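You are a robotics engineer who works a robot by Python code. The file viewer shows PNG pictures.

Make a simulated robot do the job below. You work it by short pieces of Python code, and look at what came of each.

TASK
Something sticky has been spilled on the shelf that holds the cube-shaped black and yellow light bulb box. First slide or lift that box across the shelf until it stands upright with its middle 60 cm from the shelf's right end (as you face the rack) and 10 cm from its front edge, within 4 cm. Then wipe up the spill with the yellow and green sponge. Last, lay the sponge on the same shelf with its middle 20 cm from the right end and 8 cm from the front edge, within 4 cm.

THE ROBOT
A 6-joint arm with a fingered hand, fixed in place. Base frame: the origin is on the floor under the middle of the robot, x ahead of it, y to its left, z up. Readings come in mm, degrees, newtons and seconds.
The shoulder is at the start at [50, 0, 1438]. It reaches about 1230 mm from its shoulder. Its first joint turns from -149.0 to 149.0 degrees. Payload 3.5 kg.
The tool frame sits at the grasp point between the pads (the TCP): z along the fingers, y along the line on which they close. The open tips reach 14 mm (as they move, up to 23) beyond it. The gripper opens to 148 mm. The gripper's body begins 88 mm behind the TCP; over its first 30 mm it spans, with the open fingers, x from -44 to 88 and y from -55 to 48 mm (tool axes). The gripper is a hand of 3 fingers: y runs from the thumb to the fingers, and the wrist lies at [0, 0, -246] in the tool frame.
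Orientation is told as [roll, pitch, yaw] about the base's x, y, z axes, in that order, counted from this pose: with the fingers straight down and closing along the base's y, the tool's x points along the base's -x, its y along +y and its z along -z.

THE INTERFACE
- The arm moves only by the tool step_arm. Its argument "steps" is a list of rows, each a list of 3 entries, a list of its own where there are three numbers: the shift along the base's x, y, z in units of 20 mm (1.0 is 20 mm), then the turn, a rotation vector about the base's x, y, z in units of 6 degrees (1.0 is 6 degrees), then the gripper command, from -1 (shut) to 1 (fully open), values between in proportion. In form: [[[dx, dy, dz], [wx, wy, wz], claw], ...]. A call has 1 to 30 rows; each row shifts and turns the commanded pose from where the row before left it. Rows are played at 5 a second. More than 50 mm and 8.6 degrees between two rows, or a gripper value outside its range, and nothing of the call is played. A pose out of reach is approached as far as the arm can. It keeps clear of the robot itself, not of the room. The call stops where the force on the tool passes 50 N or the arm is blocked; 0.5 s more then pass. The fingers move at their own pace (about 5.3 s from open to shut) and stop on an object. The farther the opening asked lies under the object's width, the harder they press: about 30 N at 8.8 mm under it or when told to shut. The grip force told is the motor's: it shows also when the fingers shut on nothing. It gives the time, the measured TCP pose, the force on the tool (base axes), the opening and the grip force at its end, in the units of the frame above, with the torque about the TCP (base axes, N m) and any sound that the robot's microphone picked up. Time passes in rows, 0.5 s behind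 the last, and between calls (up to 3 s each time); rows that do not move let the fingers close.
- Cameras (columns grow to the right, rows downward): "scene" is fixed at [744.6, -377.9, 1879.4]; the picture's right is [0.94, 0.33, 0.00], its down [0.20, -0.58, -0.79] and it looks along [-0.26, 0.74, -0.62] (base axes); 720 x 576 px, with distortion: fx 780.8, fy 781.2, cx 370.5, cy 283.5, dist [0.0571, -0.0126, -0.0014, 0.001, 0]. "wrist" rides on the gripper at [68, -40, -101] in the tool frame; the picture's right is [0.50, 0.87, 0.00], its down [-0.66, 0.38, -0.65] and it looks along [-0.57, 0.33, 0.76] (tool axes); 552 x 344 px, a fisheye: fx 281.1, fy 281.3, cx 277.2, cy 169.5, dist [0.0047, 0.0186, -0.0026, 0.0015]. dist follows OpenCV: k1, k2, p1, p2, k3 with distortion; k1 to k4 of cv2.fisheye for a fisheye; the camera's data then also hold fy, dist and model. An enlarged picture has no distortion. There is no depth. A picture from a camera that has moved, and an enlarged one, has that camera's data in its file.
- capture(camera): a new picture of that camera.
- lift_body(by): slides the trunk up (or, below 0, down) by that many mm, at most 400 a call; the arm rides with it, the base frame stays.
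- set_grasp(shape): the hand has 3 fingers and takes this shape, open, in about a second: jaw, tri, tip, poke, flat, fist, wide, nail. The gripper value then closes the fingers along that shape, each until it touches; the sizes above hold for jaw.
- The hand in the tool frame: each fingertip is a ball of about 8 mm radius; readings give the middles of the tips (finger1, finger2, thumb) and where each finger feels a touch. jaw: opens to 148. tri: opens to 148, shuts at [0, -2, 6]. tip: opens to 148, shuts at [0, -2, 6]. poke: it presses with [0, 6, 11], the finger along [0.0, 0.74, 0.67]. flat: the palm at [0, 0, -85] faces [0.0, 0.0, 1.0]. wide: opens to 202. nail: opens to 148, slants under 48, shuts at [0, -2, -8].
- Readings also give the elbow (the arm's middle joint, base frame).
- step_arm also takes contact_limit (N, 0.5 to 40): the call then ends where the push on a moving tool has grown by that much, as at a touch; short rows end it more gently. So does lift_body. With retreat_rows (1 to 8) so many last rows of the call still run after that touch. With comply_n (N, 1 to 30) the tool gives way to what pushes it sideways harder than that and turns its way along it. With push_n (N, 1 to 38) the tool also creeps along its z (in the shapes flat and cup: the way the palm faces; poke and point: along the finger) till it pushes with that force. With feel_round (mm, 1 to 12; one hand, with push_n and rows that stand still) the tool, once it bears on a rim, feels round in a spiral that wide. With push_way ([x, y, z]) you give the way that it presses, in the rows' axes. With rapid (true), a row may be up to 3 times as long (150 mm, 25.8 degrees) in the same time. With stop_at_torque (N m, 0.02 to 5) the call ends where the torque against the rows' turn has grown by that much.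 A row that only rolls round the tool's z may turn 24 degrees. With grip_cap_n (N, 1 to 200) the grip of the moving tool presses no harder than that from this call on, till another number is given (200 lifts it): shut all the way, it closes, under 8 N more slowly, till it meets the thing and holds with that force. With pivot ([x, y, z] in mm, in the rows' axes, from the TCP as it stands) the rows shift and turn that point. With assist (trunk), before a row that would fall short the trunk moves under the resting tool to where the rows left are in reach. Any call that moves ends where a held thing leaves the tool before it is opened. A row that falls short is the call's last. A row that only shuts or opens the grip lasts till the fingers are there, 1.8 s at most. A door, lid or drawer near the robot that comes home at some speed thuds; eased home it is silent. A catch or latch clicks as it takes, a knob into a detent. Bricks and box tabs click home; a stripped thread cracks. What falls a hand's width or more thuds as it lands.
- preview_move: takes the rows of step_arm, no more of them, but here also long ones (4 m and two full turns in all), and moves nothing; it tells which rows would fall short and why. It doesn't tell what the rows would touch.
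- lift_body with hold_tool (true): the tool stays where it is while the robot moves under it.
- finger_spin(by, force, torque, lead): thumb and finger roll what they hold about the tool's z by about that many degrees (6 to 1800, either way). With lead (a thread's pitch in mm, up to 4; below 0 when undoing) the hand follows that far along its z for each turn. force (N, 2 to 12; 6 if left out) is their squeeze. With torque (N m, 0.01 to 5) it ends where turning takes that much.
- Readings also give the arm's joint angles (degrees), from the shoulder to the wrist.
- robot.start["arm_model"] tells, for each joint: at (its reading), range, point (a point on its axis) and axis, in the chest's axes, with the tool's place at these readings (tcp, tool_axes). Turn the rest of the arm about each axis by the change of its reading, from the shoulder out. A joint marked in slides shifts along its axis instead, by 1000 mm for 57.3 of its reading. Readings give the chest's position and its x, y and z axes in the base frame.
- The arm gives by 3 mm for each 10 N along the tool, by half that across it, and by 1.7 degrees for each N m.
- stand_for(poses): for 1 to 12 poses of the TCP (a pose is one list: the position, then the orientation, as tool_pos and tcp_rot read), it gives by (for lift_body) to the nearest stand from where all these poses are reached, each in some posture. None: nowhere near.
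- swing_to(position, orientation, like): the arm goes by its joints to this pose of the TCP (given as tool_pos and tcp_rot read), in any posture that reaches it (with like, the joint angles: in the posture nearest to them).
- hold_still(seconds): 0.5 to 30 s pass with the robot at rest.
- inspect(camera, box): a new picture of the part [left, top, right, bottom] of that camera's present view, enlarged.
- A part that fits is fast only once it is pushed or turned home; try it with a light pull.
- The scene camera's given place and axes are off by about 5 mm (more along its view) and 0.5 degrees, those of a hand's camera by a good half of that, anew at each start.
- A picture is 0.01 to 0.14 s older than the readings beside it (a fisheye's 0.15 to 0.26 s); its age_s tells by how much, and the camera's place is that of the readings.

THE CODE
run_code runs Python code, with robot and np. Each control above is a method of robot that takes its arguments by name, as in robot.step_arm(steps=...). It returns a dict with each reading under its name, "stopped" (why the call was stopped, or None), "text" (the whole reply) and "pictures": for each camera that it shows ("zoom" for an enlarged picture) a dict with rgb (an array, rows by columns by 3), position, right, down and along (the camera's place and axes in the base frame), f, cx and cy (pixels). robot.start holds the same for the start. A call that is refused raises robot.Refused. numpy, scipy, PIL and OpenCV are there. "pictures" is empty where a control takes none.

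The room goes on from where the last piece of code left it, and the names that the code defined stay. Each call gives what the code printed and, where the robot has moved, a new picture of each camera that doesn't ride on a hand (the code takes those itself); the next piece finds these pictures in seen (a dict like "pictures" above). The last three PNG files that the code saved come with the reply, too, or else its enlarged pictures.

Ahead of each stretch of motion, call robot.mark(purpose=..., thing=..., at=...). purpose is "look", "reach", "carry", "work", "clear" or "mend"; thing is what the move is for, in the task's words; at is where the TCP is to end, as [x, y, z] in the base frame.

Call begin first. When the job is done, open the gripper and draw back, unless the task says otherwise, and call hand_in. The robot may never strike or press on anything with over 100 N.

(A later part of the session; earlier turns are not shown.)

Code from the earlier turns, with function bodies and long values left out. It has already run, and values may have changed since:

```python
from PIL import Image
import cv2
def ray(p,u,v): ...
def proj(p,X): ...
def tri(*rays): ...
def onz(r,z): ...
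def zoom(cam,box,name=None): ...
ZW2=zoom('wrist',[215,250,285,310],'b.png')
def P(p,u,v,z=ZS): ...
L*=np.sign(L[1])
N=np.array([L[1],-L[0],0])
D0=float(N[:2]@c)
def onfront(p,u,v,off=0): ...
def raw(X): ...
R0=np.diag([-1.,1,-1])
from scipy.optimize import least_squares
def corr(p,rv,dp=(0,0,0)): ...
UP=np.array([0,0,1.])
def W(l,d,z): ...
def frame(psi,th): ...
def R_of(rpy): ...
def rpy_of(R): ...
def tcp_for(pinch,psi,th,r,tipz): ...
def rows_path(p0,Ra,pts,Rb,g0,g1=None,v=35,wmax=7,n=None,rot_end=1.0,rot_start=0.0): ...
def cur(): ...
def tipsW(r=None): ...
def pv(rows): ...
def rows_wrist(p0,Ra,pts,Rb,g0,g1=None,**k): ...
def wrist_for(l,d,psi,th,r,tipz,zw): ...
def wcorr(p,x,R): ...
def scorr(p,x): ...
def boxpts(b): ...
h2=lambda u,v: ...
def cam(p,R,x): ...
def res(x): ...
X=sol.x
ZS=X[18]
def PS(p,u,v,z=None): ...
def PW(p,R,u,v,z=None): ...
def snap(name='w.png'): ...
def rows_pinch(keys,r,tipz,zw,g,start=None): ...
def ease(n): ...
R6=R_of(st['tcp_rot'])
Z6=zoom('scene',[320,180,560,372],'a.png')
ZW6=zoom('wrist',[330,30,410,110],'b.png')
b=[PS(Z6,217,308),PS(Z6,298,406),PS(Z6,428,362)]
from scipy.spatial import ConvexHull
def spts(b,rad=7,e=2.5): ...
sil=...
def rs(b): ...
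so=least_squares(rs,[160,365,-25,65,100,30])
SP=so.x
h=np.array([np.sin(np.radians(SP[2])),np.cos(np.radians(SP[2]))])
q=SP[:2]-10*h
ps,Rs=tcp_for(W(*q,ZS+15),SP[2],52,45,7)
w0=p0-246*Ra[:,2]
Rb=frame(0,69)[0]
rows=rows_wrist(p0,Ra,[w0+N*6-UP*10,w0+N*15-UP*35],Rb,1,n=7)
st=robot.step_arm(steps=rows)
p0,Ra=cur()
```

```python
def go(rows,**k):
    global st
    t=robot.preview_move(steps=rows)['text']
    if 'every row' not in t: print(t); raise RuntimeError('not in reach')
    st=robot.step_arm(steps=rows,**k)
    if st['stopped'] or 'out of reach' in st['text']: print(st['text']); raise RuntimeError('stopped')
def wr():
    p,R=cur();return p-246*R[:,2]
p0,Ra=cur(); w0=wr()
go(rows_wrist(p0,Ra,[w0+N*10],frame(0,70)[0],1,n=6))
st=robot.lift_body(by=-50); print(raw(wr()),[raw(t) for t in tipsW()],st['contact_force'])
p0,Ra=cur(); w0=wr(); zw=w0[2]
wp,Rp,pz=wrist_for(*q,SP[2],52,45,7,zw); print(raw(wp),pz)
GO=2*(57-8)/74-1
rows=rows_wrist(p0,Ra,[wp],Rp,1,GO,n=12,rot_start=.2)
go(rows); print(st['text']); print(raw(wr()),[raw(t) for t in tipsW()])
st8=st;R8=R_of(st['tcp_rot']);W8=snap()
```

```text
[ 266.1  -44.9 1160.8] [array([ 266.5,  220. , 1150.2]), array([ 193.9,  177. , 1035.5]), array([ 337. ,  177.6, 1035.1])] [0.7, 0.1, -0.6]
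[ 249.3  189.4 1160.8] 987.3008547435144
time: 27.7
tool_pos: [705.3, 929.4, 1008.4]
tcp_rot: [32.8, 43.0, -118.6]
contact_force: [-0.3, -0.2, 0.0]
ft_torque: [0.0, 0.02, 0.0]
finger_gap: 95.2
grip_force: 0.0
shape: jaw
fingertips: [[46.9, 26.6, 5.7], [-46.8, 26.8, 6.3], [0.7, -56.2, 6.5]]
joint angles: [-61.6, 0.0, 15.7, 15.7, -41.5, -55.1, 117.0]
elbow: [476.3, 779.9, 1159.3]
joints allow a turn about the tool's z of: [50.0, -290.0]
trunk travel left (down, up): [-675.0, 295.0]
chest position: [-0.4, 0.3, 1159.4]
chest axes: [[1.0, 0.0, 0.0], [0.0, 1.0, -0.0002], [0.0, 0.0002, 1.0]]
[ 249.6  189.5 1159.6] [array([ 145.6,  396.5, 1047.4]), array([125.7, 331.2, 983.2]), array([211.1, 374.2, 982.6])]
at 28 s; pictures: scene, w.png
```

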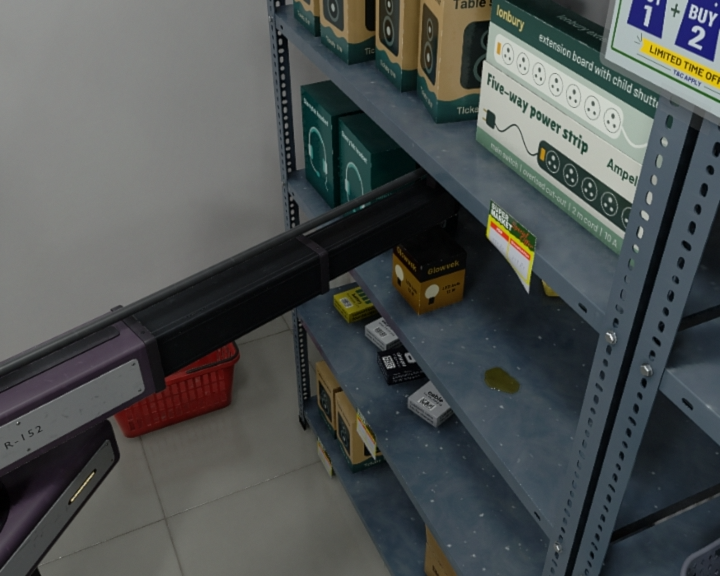

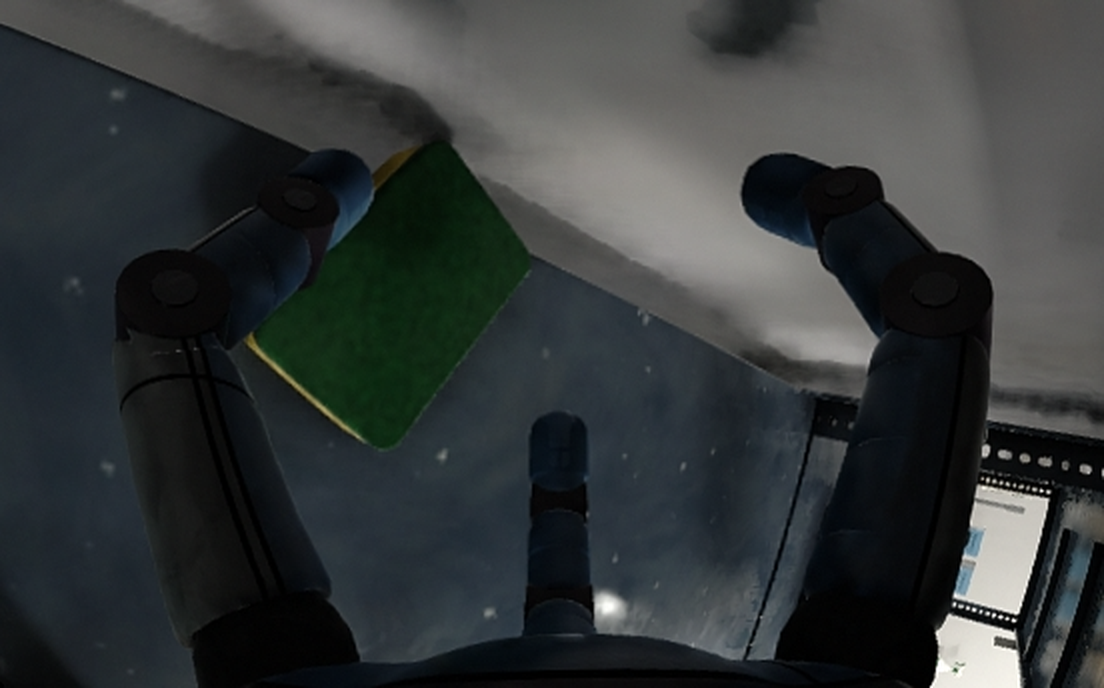

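```python
pc=wcorr(W8,X,R8)
sil.append((pc,[h2(*a) for a in [(440,139),(490,200),(531,262),(500,312),(450,380),(405,437),(382,450),(330,420),(280,376),(247,345),(385,165),(410,147)]]))
def rs(b):
    o=[]
    for (p,pts),sg in zip(sil,(3,4,.5)):
        eq=ConvexHull(proj(p,spts(b))).equations
        o.append((np.array(pts)@eq[:,:2].T+eq[:,2]).max(1)/sg)
    return np.r_[np.concatenate(o),(b[6]-ZS)/1]
so=least_squares(rs,[*SP,ZS]);print(SP,so.x,so.fun)
SP2=so.x
hh=np.array([np.sin(np.radians(SP2[2])),np.cos(np.radians(SP2[2]))]);ll=np.array([hh[1],-hh[0]])
for t in tipsW(): 
    e=raw(t)[:2]-SP2[:2];print(e@ll,e@hh,t[2]-SP2[6])
im=cv2.resize(W8['rgb'],(1104,688))
uv=proj(pc,spts(SP2));cv2.polylines(im,[(uv[ConvexHull(uv).vertices]*2+.5).round().astype(np.int32)],True,(255,0,0),1);Image.fromarray(im).save('w.png')
```

```text
[161.8 364.2 -26.6  64.9  99.6  30. ] [162.3 362.8 -26.7  64.9  94.5  33.  904.6] [ 0.5  0.7  0.9 -0.3 -0.7 -0.9 -1.2 -1.3 -1.1 -0.8 -0.7  0.7  0.7  0.1
  0.6 -0.6 -0.7 -0.6 -0.6 -1.  -0.4  0.2  0.3  0.3  0.6  0.4  0.3  0.6
  0.2 -0.3  0.3  0.3  2.1  1.1 -2.3  0.5  1.1  0.  -1.9  1.  -0.7]
0.2122090119943366 37.675272586275824 142.82560826602935
-46.94282435450372 -11.678242003516637 78.63274709097641
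48.68621485679729 -11.737794282883216 78.02175359717467
at 28 s; pictures: w.png
```

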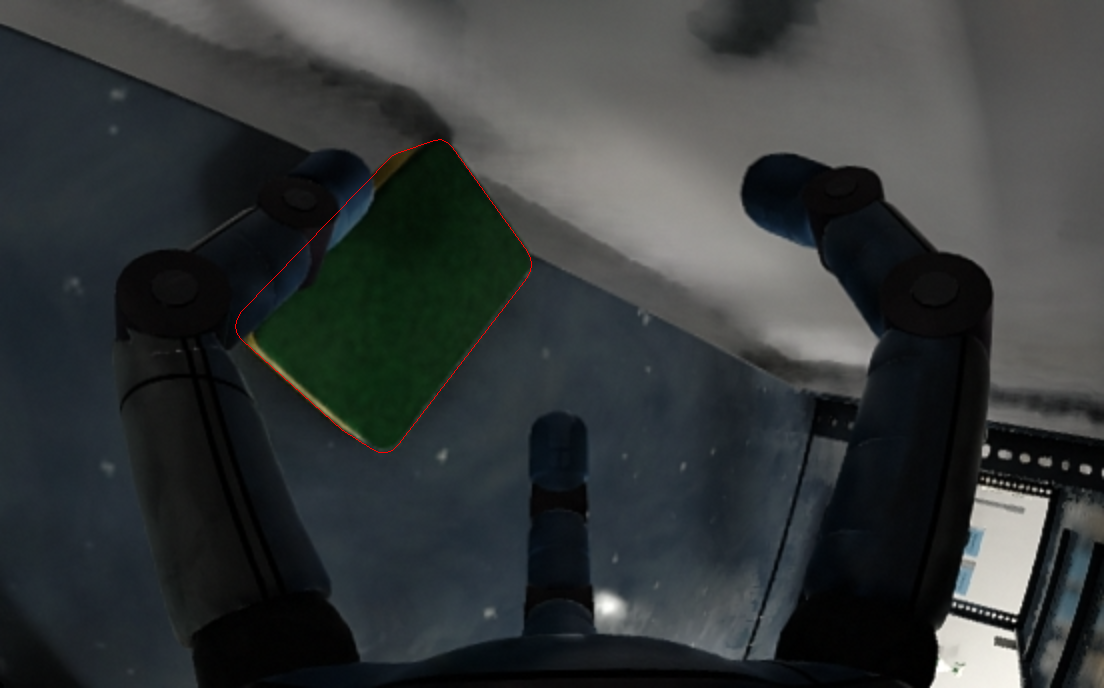

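```python
st=robot.lift_body(by=-66,contact_limit=4); print(st['text'],st['stopped']); print(raw(wr()),[raw(t) for t in tipsW()])
st9=st;R9=R_of(st['tcp_rot']);W9=snap();Z9=zoom('scene',[370,190,590,366],'a.png')
```

```text
time: 32.2
tool_pos: [704.7, 930.9, 943.5]
tcp_rot: [32.8, 43.0, -118.6]
contact_force: [-0.9, 0.8, -0.5]
ft_torque: [-0.02, -0.02, 0.02]
finger_gap: 97.0
grip_force: 0.1
shape: jaw
fingertips: [[49.5, 28.3, 5.7], [-48.9, 27.9, 7.0], [-0.4, -57.5, 6.1]]
joint angles: [-61.6, 0.0, 15.7, 15.7, -41.5, -55.1, 116.9]
elbow: [474.3, 780.5, 1095.1]
trunk travel left (down, up): [-609.0, 361.0]
chest position: [-0.1, 0.4, 1094.7]
chest axes: [[1.0, 0.0, 0.0], [0.0, 1.0, -0.0002], [0.0, 0.0002, 1.0]] None
[ 251.   190.1 1094.7] [array([146.1, 398.8, 985. ]), array([125.4, 330.8, 916.9]), array([213.7, 373.9, 916.7])]
at 32 s; pictures: scene, w.png, a.png
```

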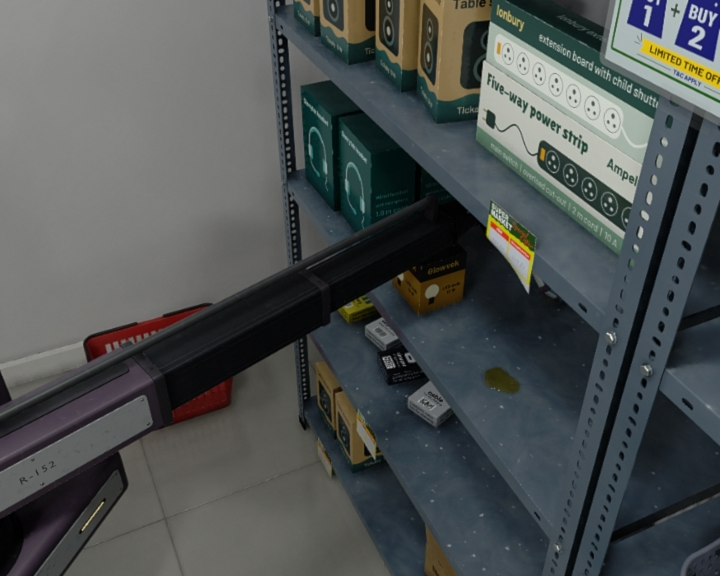

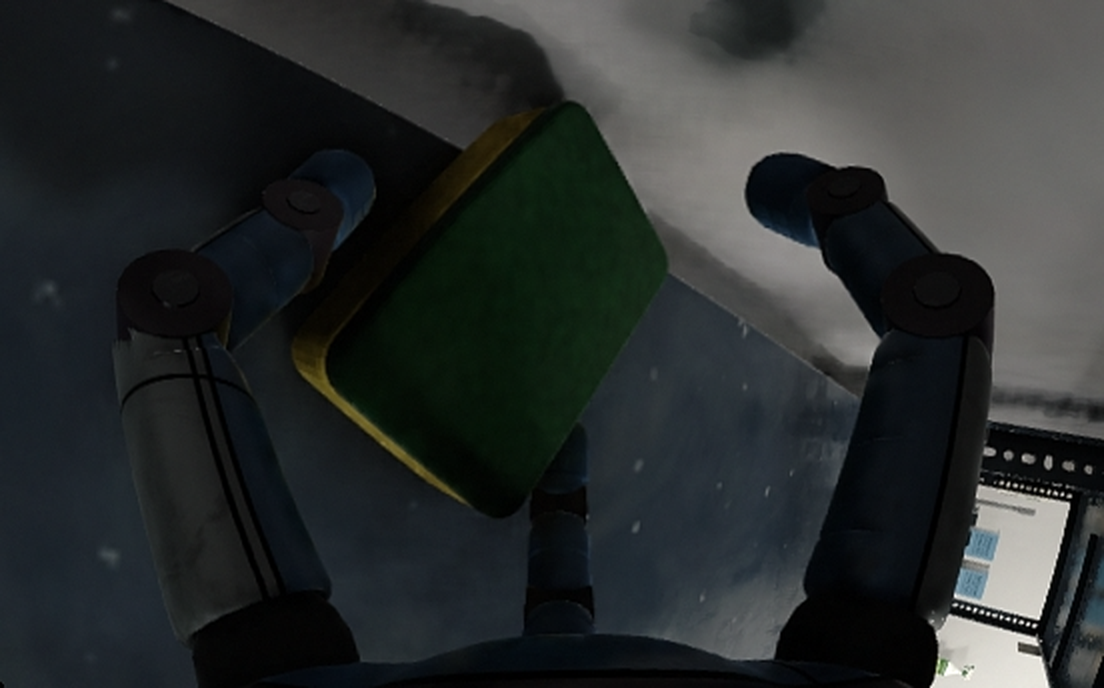

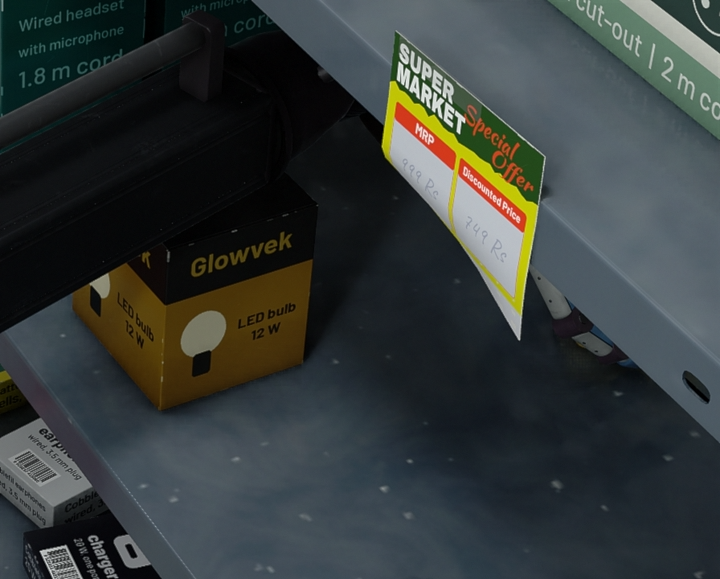

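```python
st=robot.step_arm(steps=[[[0,0,0],[0,0,0],-1.0]]*3,grip_cap_n=15); print(st['text'],st['stopped']); print([raw(t) for t in tipsW()])
st10=st;W10=snap()
```

```text
time: 37.5
tool_pos: [704.6, 930.9, 943.5]
tcp_rot: [32.8, 43.0, -118.6]
contact_force: [0.0, 0.6, 1.1]
mean force: [-0.06, -0.03, 0.07]
ft_torque: [-0.01, 0.01, -0.02]
finger_gap: 28.7
grip_force: 15.2
shape: jaw
fingertips: [[-5.4, -0.8, 2.9], [-25.2, 17.1, 4.5], [0.4, -23.5, 3.5]]
joint angles: [-61.6, 0.0, 15.8, 15.8, -41.5, -55.1, 116.9]
elbow: [474.3, 780.5, 1095.1]
joints allow a turn about the tool's z of: [50.0, -290.0]
trunk travel left (down, up): [-609.0, 361.0]
chest position: [-0.2, 0.3, 1094.7]
chest axes: [[1.0, 0.0, 0.0001], [0.0, 1.0, -0.0001], [-0.0001, 0.0001, 1.0]] None
[array([162.2, 361.6, 937.7]), array([141.2, 346.8, 930.3]), array([183.9, 368.7, 932.3])]
at 37 s; pictures: scene, w.png
```

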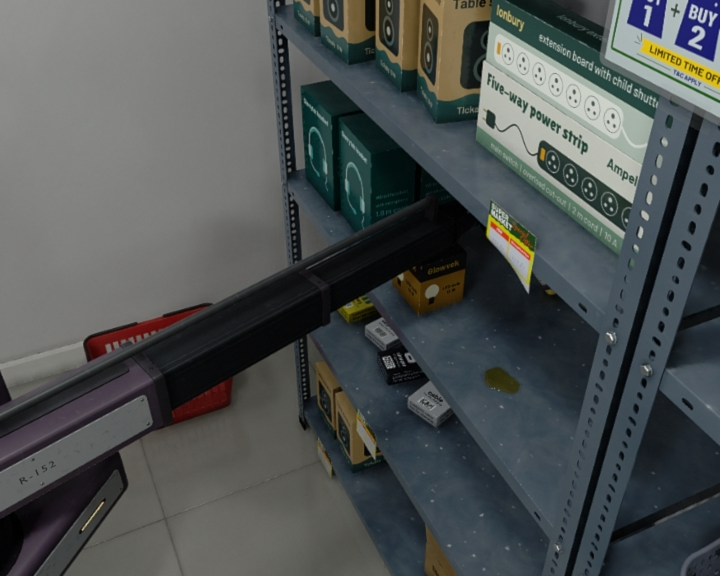

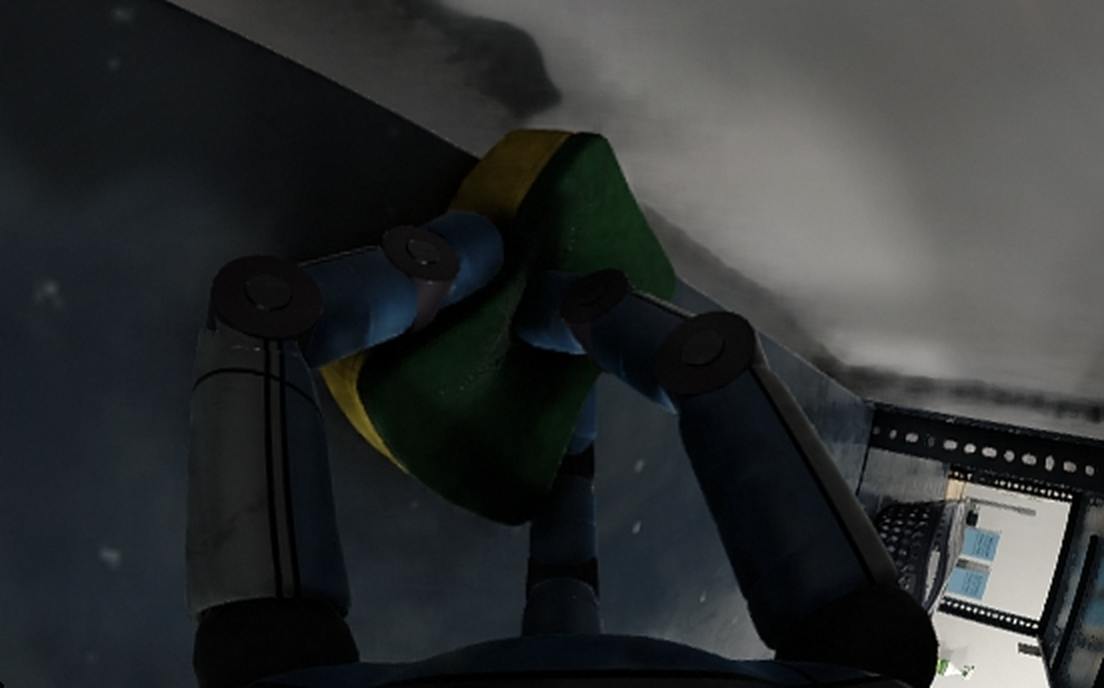

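```python
def topview(name='t.png',box=[410,290,630,466],l0=170,l1=-230,d0=-10,d1=250,sc=2.5):
    z=zoom('scene',box); p=scorr(z,X)
    ls=np.arange(l0,l1,-1/sc);ds=np.arange(d1,d0,-1/sc);LL,DD=np.meshgrid(ls,ds)
    Pw=LL.reshape(-1,1)*L+(D0+DD.reshape(-1,1))*N+UP*ZS
    uv=proj(p,Pw).reshape(*LL.shape,2).astype(np.float32)
    im=cv2.remap(z['rgb'],uv[...,0],uv[...,1],cv2.INTER_LINEAR)
    if name: Image.fromarray(np.clip(im*1.7,0,255).astype(np.uint8)).save(name)
    return im,LL,DD
T0,LL,DD=topview()
m=(T0[...,0].astype(int)-T0[...,2]>8)&(DD>5)&(LL<100)
print(m.sum()/6.25,LL[m].min(),LL[m].max(),DD[m].min(),DD[m].max(),LL[m].mean(),DD[m].mean())
zw=wr()[2]
# from here on the reference point is the TCP itself (r=0,tipz=0)
p0,Ra=cur();print(raw(p0))
wa,Ra2,pz=wrist_for(150,335,SP[2],56,0,0,zw)
robot.mark(purpose='carry',thing='sponge',at=[float(a) for a in W(80,100,pz)])
p00=raw(p0)
C=np.array([p00[:2],[110,330],[80,260],[80,100]])
keys=[(p00[0],p00[1]-1,SP[2],53.2),(p00[0]-1,p00[1]-3,SP[2],54.8)]
C[0]=keys[-1][:2]
for f in ease(14):
    b=(1-f)**3*C[0]+3*f*(1-f)**2*C[1]+3*f*f*(1-f)*C[2]+f**3*C[3]
    keys.append((*b,SP[2]*(1-f),54.8+2.5*np.sin(np.pi*f**.6)))
go(rows_pinch(keys,0,0,zw,-1));print(st['text']);print(raw(cur()[0]),[raw(t) for t in tipsW()])
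st11=st;W11=snap();Z11=zoom('scene',[400,260,580,404],'a.png')
```

```text
2684.8 -42.800000000003024 24.799999999997937 69.59999999999744 121.99999999999818 -8.056591179978692 97.37508939213133
[163.6 363.2 943.5]
time: 41.3
tool_pos: [579.7, 684.8, 953.1]
tcp_rot: [35.3, 45.4, -90.0]
contact_force: [-0.4, -0.2, -0.6]
ft_torque: [0.01, 0.03, -0.02]
finger_gap: 26.8
grip_force: 14.8
shape: jaw
fingertips: [[-5.4, -0.8, 2.9], [-24.5, 17.3, 4.2], [0.2, -23.5, 4.8]]
joint angles: [-54.4, 0.0, 6.5, 6.5, -13.0, -36.0, 76.2]
elbow: [379.8, 464.0, 1093.9]
joints allow a turn about the tool's z of: [90.0, -250.0]
trunk travel left (down, up): [-609.0, 361.0]
chest position: [-0.1, 0.3, 1094.4]
chest axes: [[1.0, 0.0, 0.0], [0.0, 1.0, -0.0001], [0.0, 0.0001, 1.0]]
[ 77.1 101.2 953.1] [array([ 75.1, 100.6, 947.3]), array([ 49.9,  97.5, 940.3]), array([ 97.6,  98.4, 941. ])]
at 41 s; pictures: scene, t.png, w.png, a.png
```

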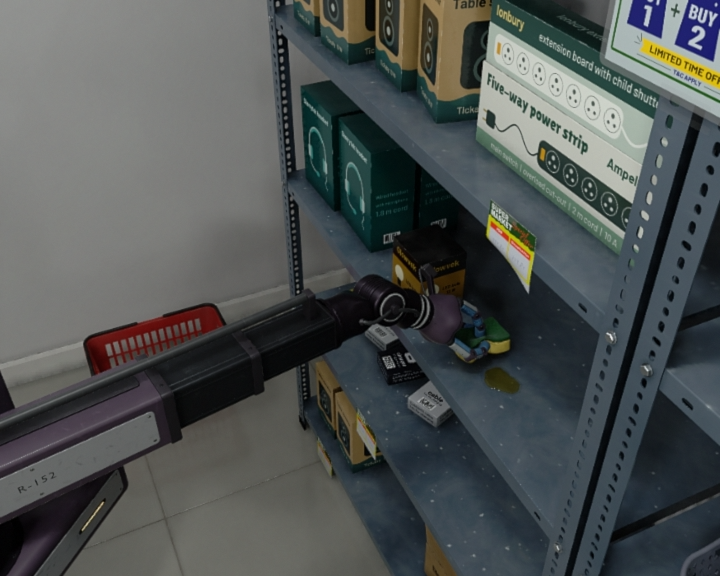

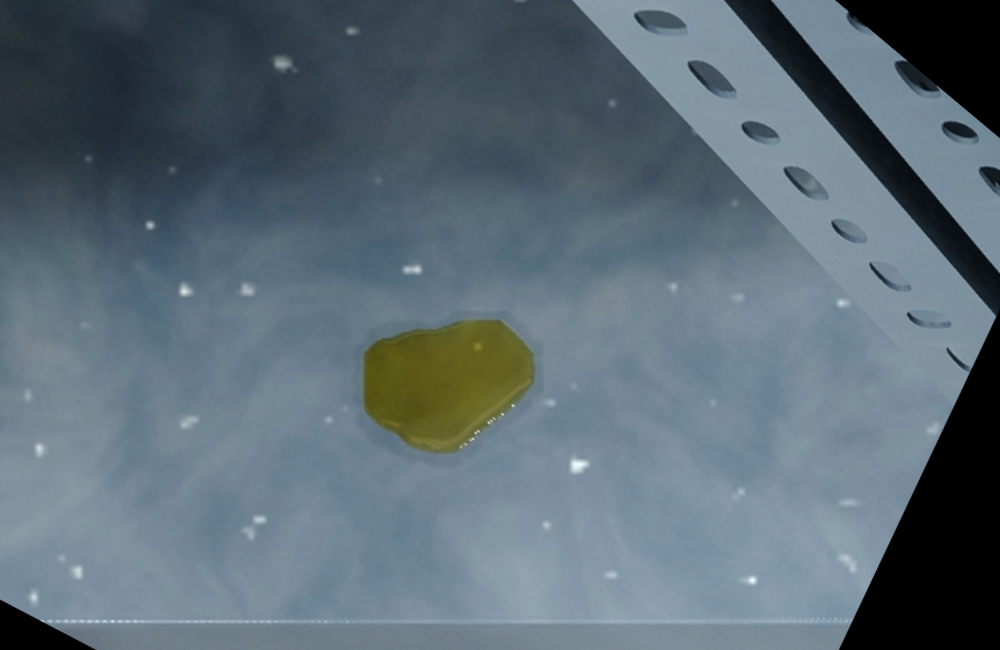

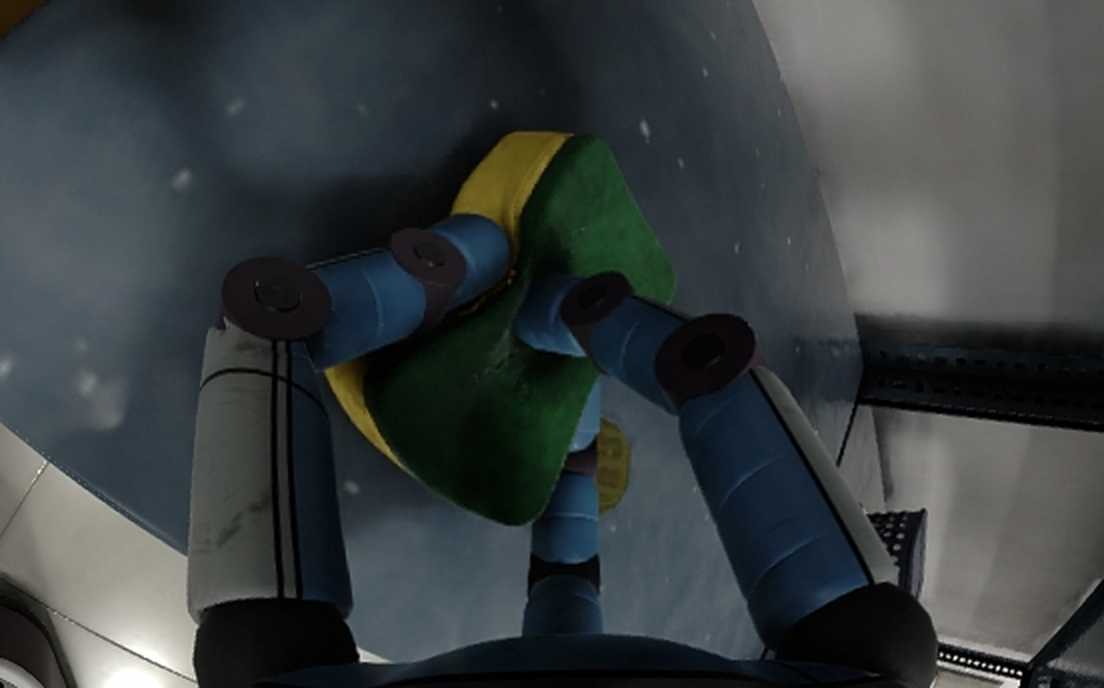

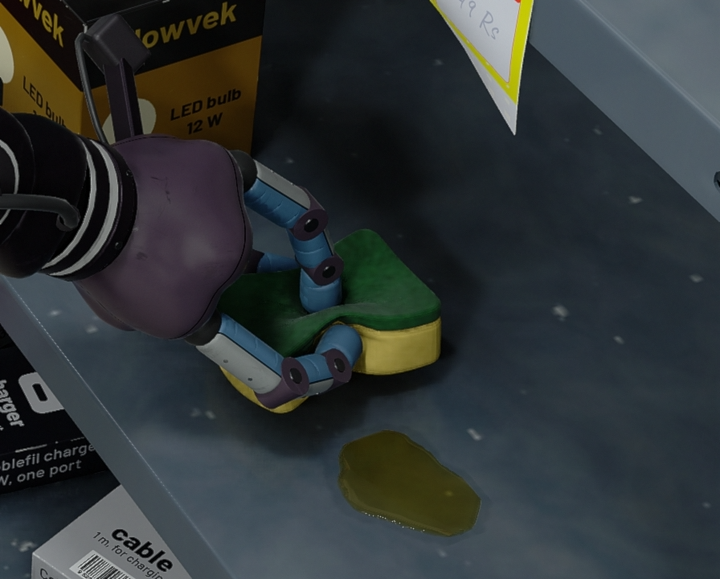

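```python
R11=R_of(st['tcp_rot']);pw=wcorr(W11,X,R11);pz_=scorr(Z11,X)
A=tri(ray(pw,*h2(597,137)),ray(pz_,366,231));B=tri(ray(pw,*h2(674,277)),ray(pz_,437,306))
print(raw(A[0]),A[1],raw(B[0]),B[1])
# near corners: on their wrist rays, one sponge length from the far corners
for nm,uv,F in(('NL',(368,398),A[0]),('NR',(520,521),B[0])):
    o,d=ray(pw,*h2(*uv))
    for z in (945,950,955,960,965): 
        Q=onz((o,d),z);print(nm,raw(Q),np.linalg.norm(Q-F).round(1))
for z in (915,920,925,930): print(PS(Z11,278,413,z),PS(Z11,436,362,z))
```

```text
[ 97.9 139.8 954.6] [1.1, 1.1] [ 44.6 143.9 950.4] [1.3, 1.3]
NL [ 96.7  58.1 945. ] 82.3
NL [ 99.1  57.1 950. ] 82.8
NL [101.5  56.2 955. ] 83.7
NL [104.   55.2 960. ] 84.9
NL [106.4  54.3 965. ] 86.6
NR [ 42.2  59.6 945. ] 84.5
NR [ 47.3  58.6 950. ] 85.4
NR [ 52.5  57.6 955. ] 86.8
NR [ 57.6  56.5 960. ] 88.9
NR [ 62.7  55.5 965. ] 91.4
[ 45.5  64.4 915. ] [ 43.6 146.4 915. ]
[ 41.2  61.4 920. ] [ 39.3 142.9 920. ]
[ 36.8  58.3 925. ] [ 35.  139.4 925. ]
[ 32.5  55.2 930. ] [ 30.6 135.9 930. ]
at 41 s; pictures: none, as the robot has not moved
```

```python
robot.mark(purpose='work',thing='spill',at=[float(a) for a in W(77,100,933)])
st=robot.lift_body(by=-21,contact_limit=6); print(st['text'],st['stopped']); print(raw(cur()[0]),[raw(t) for t in tipsW()])
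W12=snap();Z12=zoom('scene',[400,260,580,404],'a.png')
```

```text
time: 43.1
tool_pos: [578.6, 685.9, 939.3]
tcp_rot: [35.4, 45.5, -89.9]
contact_force: [0.7, 0.3, 3.7]
ft_torque: [-0.01, 0.03, 0.01]
finger_gap: 26.1
grip_force: 15.4
shape: jaw
fingertips: [[-5.4, -0.8, 2.9], [-22.8, 18.5, 3.7], [0.2, -22.2, 3.4]]
joint angles: [-54.5, 0.0, 6.5, 6.5, -13.1, -36.0, 76.4]
elbow: [380.6, 460.2, 1078.4]
trunk travel left (down, up): [-594.0, 376.0]
chest position: [-0.9, -0.1, 1079.8]
chest axes: [[1.0, 0.0001, 0.0002], [-0.0001, 1.0, 0.0001], [-0.0002, -0.0001, 1.0]]
stopped: the force on the tool changed by as much as was asked; the commanded pose is now the measured one the force on the tool changed by as much as was asked; the commanded pose is now the measured one
[ 78.7 101.2 939.3] [array([ 76.7, 100.6, 933.5]), array([ 51.3,  98.3, 928.4]), array([ 98. ,  97.6, 928.5])]
at 44 s; pictures: scene, w.png, a.png
```

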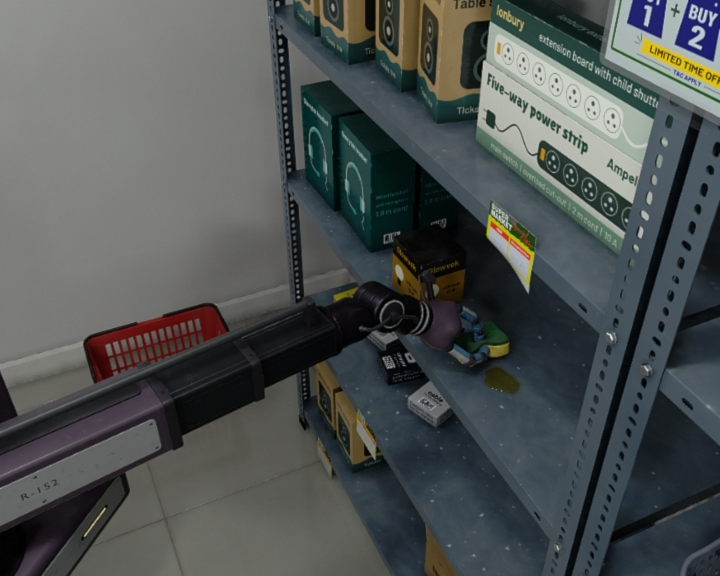

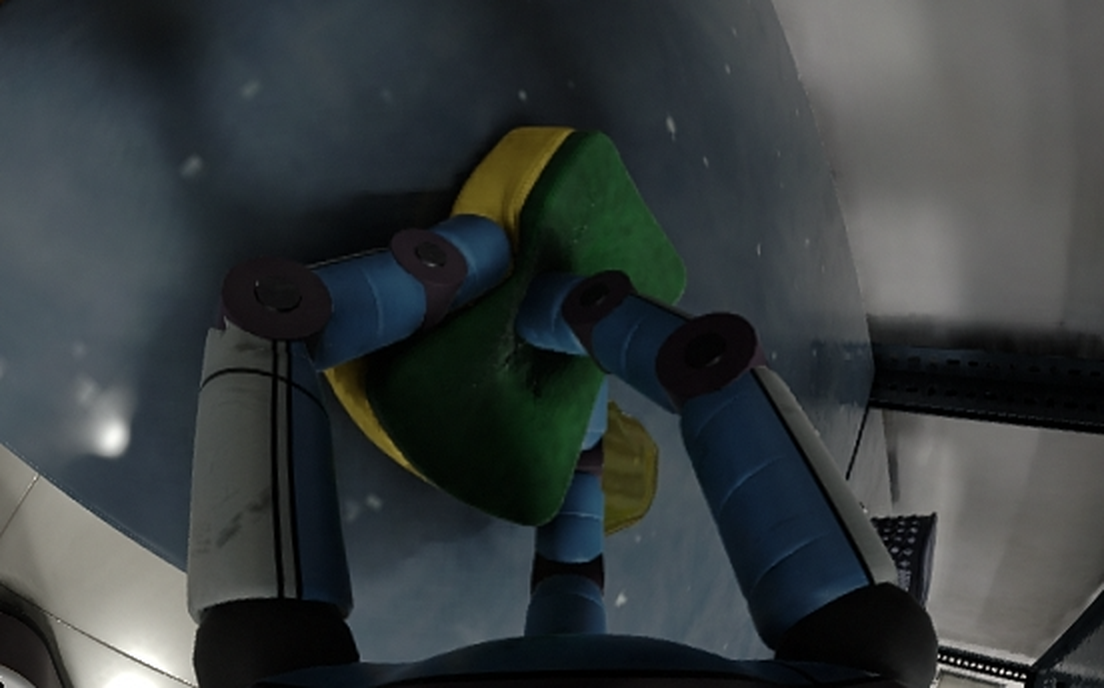

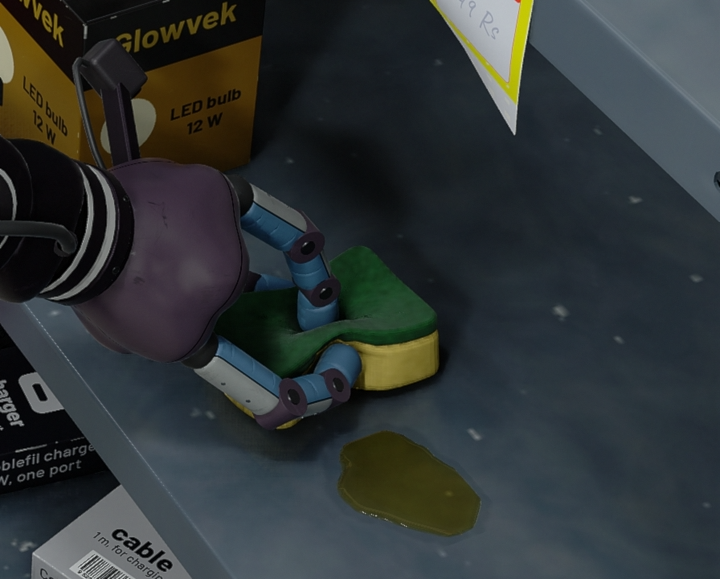

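```python
p0,Ra=cur(); zw=wr()[2]; th0=np.degrees(np.arccos(-Ra[2,2])); print(zw,th0)
def th_for(z): return np.degrees(np.arccos((zw-z)/246))
ZP=936.0
robot.mark(purpose='work',thing='spill',at=[float(a) for a in W(-75,97,ZP)])
def stroke(a,b,n,z0,z1=None):
    z1=z0 if z1 is None else z1
    f=(1-np.cos(np.pi*np.arange(1,n+1)/n))/2
    return [(a[0]+(b[0]-a[0])*x,a[1]+(b[1]-a[1])*x,0,th_for(z0+(z1-z0)*min(1,(i+1)/3))) for i,x in enumerate(f)]
keys=stroke(raw(p0)[:2],(-75,97),15,p0[2],ZP)
go(rows_pinch(keys,0,0,zw,-1));print(st['text']);print(raw(cur()[0]),raw(wr()),[raw(t) for t in tipsW()])
W13=snap();Z13=zoom('scene',[410,290,590,434],'a.png')
```

```text
1079.8473334091573 55.15693359903292
time: 46.9
tool_pos: [684.4, 573.7, 936.8]
tcp_rot: [35.0, 45.1, -90.2]
contact_force: [-2.2, 3.3, 8.2]
ft_torque: [0.06, 0.1, -0.02]
finger_gap: 26.1
grip_force: 15.1
shape: jaw
fingertips: [[-5.4, -0.8, 2.9], [-22.9, 17.2, 3.8], [0.2, -22.2, 3.4]]
joint angles: [-41.2, 0.0, 6.2, 6.2, 5.6, -35.6, 53.4]
elbow: [470.4, 365.7, 1081.0]
joints allow a turn about the tool's z of: [120.0, -220.0]
trunk travel left (down, up): [-594.0, 376.0]
chest position: [-1.7, 0.4, 1079.9]
chest axes: [[1.0, 0.0001, 0.0007], [-0.0001, 1.0, 0.0001], [-0.0007, -0.0001, 1.0]]
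[-75.5  97.1 936.8] [ -76.6 -103.6 1079. ] [array([-77.5,  96.5, 931. ]), array([-101.8,   93.8,  925.3]), array([-56.1,  93.5, 926. ])]
at 48 s; pictures: scene, w.png, a.png
```

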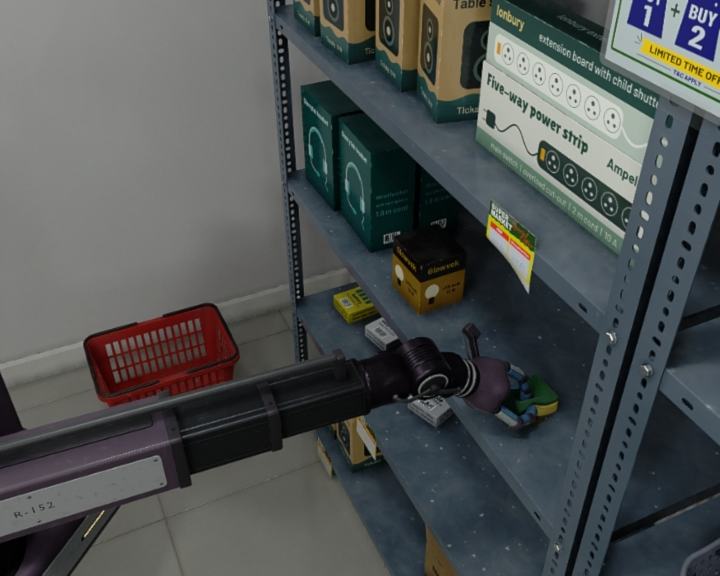

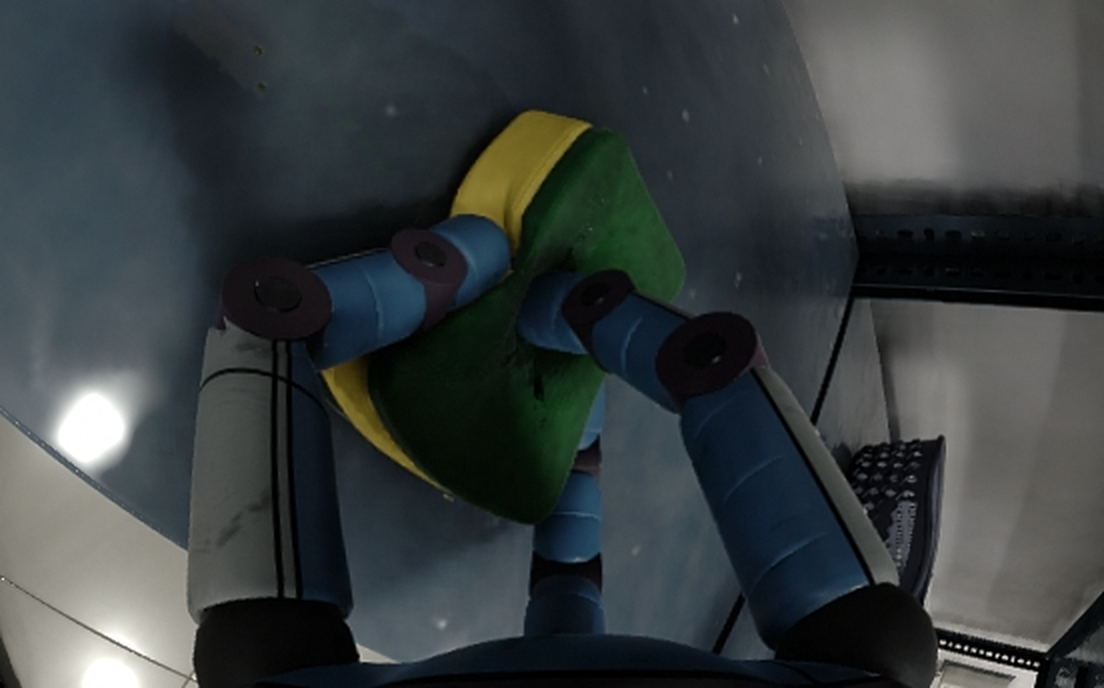

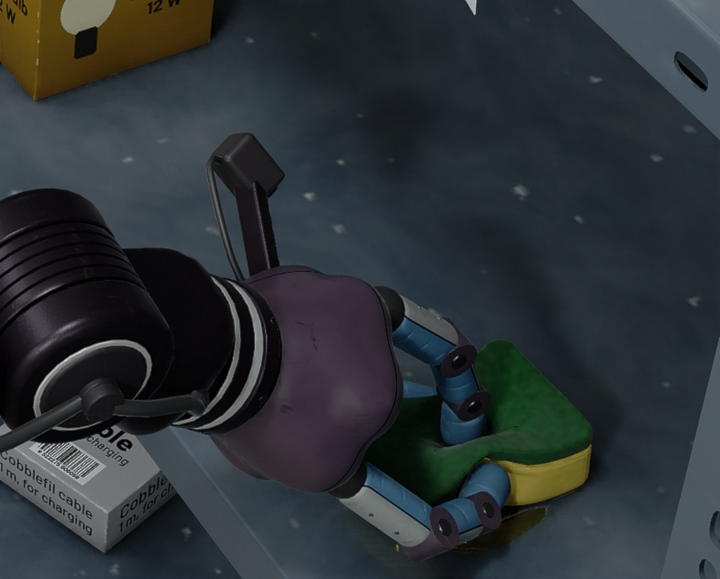

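```python
R13=R_of(st['tcp_rot'])
print([PW(W13,R13,*h2(*a)) for a in [(260,49),(262,87),(447,496)]])
print([PS(Z13,*a) for a in [(398,547),(547,508),(540,522),(480,548),(440,558),(588,482),(520,505)]])
T1,LL,DD=topview(box=[460,360,590,464],l0=60,l1=-180,d0=0,d1=190,sc=4)
z=zoom('scene',[485,385,575,457]);Image.fromarray(np.clip(z['rgb']*1.8,0,255).astype(np.uint8)).save('a.png');Z14=z
z=zoom('wrist',[70,0,270,130]);Image.fromarray(np.clip(z['rgb']*2.2,0,255).astype(np.uint8)).save('b.png');ZW14=z
```

```text
[array([ 10.4,  94.7, 905.3]), array([  2.9,  89.3, 905.3]), array([-104.8,   51.6,  905.3])]
[array([-103.6,   51.8,  905.3]), array([-112. ,  119.8,  905.3]), array([-117.2,  112.6,  905.3]), array([-118.5,   82. ,  905.3]), array([-116. ,   64.1,  905.3]), array([-107.3,  144. ,  905.3]), array([-105.9,  110.6,  905.3])]
at 50 s; pictures: t.png, a.png, b.png
```

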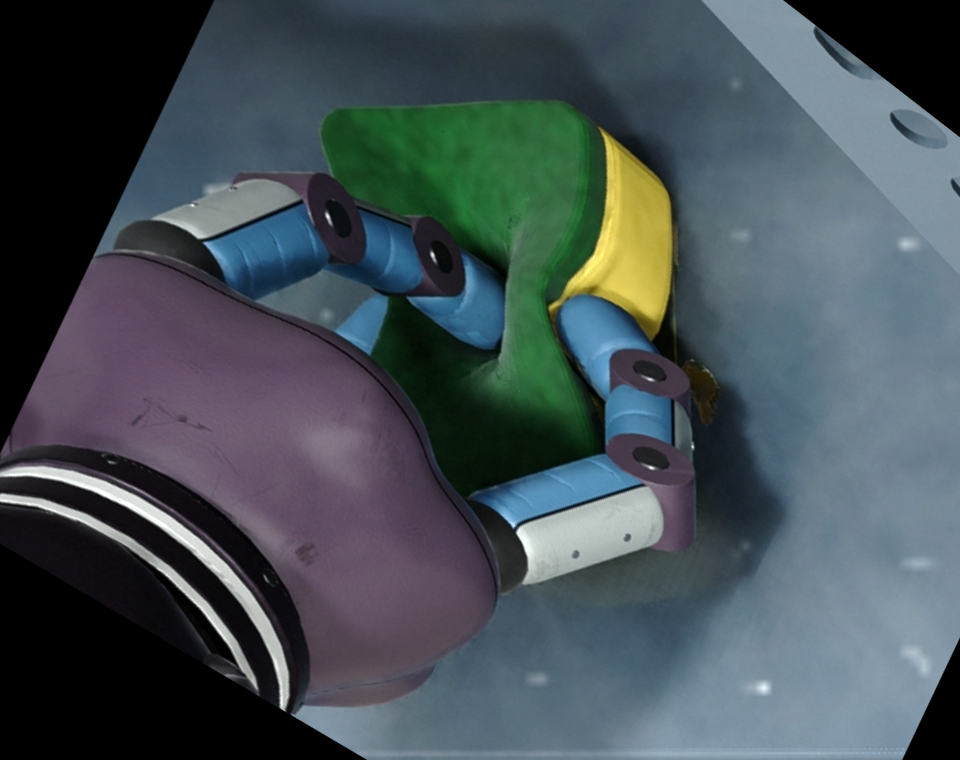

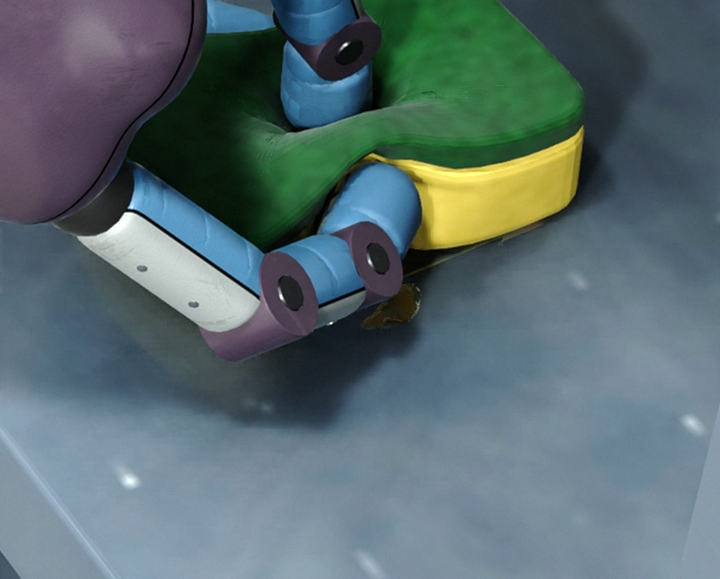

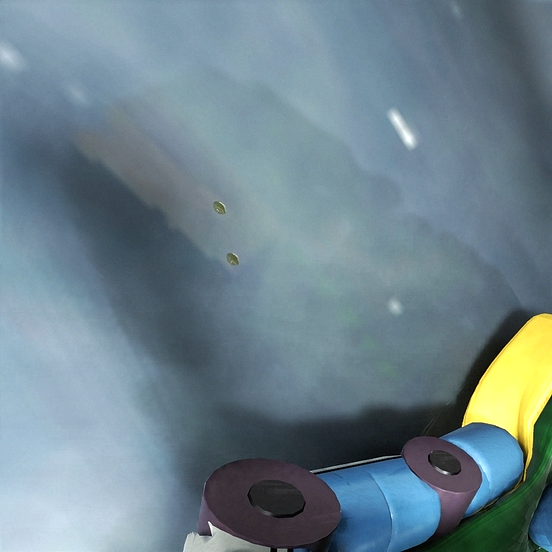

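```python
p0,Ra=cur()
robot.mark(purpose='work',thing='spill',at=[float(a) for a in W(70,96,ZP)])
keys=stroke(raw(p0)[:2],(-112,92),10,ZP)+stroke((-112,92),(70,96),30,ZP)
start=(W(-75,97,ZP),frame(0,th_for(ZP))[0])
rows=rows_pinch(keys,0,0,zw,-1,start=start)
go(rows[:10]);print(st['contact_force'],raw(cur()[0]))
go(rows[10:]);print(st['text']);print(raw(cur()[0]),raw(wr()),[raw(t) for t in tipsW()])
W15=snap();T2,LL,DD=topview()
z=zoom('scene',[460,340,590,444]);Image.fromarray(np.clip(z['rgb']*1.8,0,255).astype(np.uint8)).save('a.png');Z15=z
```

```text
[-1.1, 3.0, 7.9] [-111.1   91.4  936.2]
time: 58.5
tool_pos: [582.4, 675.0, 936.9]
tcp_rot: [35.2, 44.3, -90.3]
contact_force: [2.1, -2.9, 6.7]
ft_torque: [-0.08, -0.11, 0.01]
finger_gap: 25.7
grip_force: 15.1
shape: jaw
fingertips: [[-5.6, -1.4, 2.8], [-21.3, 19.7, 3.8], [0.2, -22.2, 3.4]]
joint angles: [-53.8, 0.0, 6.4, 6.4, -12.5, -36.7, 75.0]
elbow: [382.4, 452.9, 1079.4]
joints allow a turn about the tool's z of: [90.0, -240.0]
trunk travel left (down, up): [-594.0, 376.0]
chest position: [-0.3, -0.1, 1079.9]
chest axes: [[1.0, 0.0, 0.0003], [0.0, 1.0, 0.0004], [-0.0003, -0.0004, 1.0]]
[ 68.3  96.2 936.9] [  69.7 -103.4 1080.8] [array([ 66.6,  95.2, 930.8]), array([ 40.5,  94.2, 927.9]), array([ 87.5,  92.6, 925.9])]
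at 58 s; pictures: scene, w.png, t.png, a.png
```

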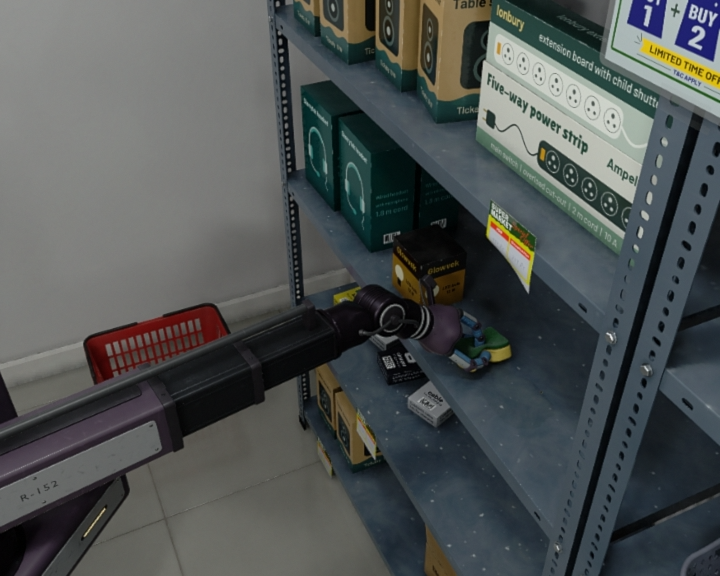

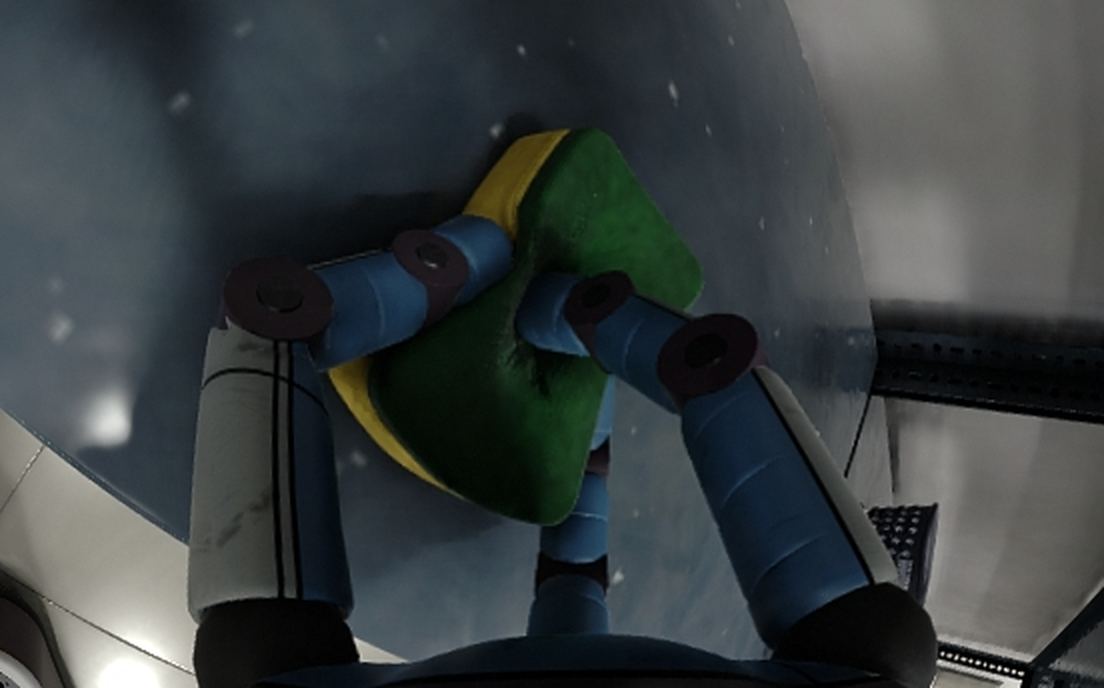

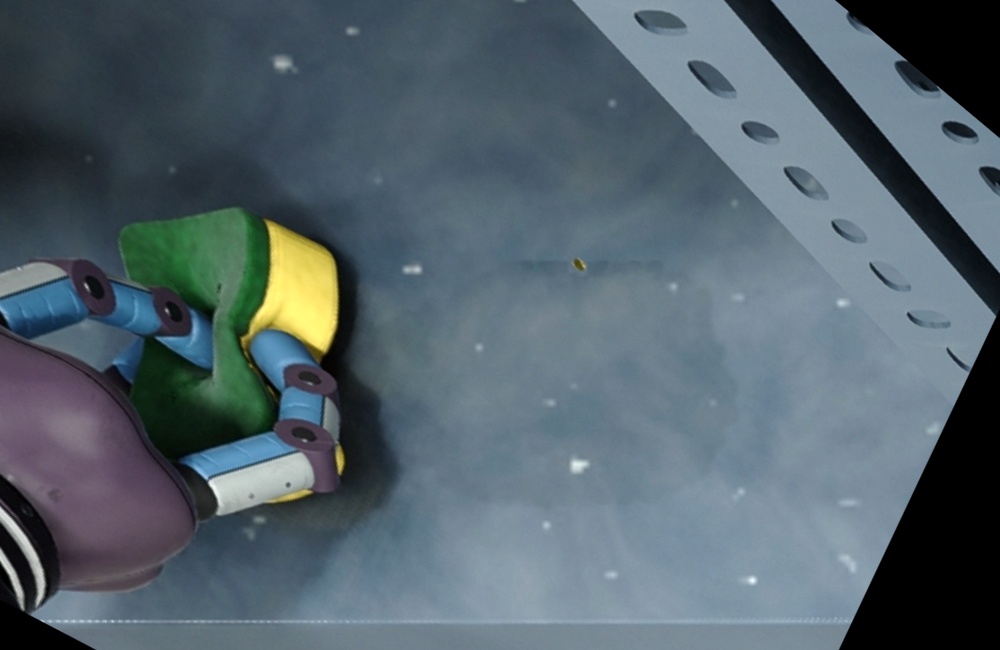

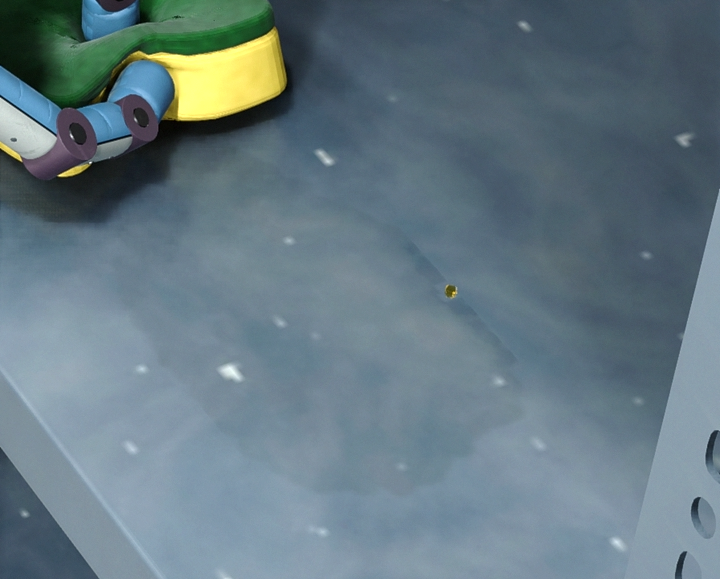

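```python
def avg_top(n=4):
    return np.mean([topview(None)[0].astype(float) for i in range(n)],0)
def ratio(T,name):
    a=cv2.GaussianBlur(T,(0,0),2.5);b=cv2.GaussianBlur(T0.astype(float),(0,0),2.5)
    r=a/(b+1e-3);ref=(LL<-150)&(LL>-170)&(DD>20)&(DD<110)
    r/=r[ref].mean(0)
    Image.fromarray(np.clip(128+(r-1)*900,0,255).astype(np.uint8)).save(name)
    for l,d in [(-70,95),(-70,60),(-70,130),(-110,95),(-30,55),(-80,142),(-70,25),(-70,175),(-140,95)]:
        m=(abs(LL-l)<6)&(abs(DD-d)<3);print(l,d,(r[m].mean(0)-1)*100)
    return r
T2=avg_top();r2=ratio(T2,'r.png')
```

```text
-70 95 [-7.7 -6.5 -7. ]
-70 60 [-8.9 -7.7 -8.5]
-70 130 [-4.9 -4.2 -5.4]
-110 95 [-8.5 -6.6 -7.9]
-30 55 [-9.3 -7.5 -8.4]
-80 142 [-9.4 -7.3 -7. ]
-70 25 [-3.5 -3.2 -3.1]
-70 175 [5.7 5.8 4.5]
-140 95 [-0.3 -0.1 -0.2]
at 58 s; pictures: r.png
```

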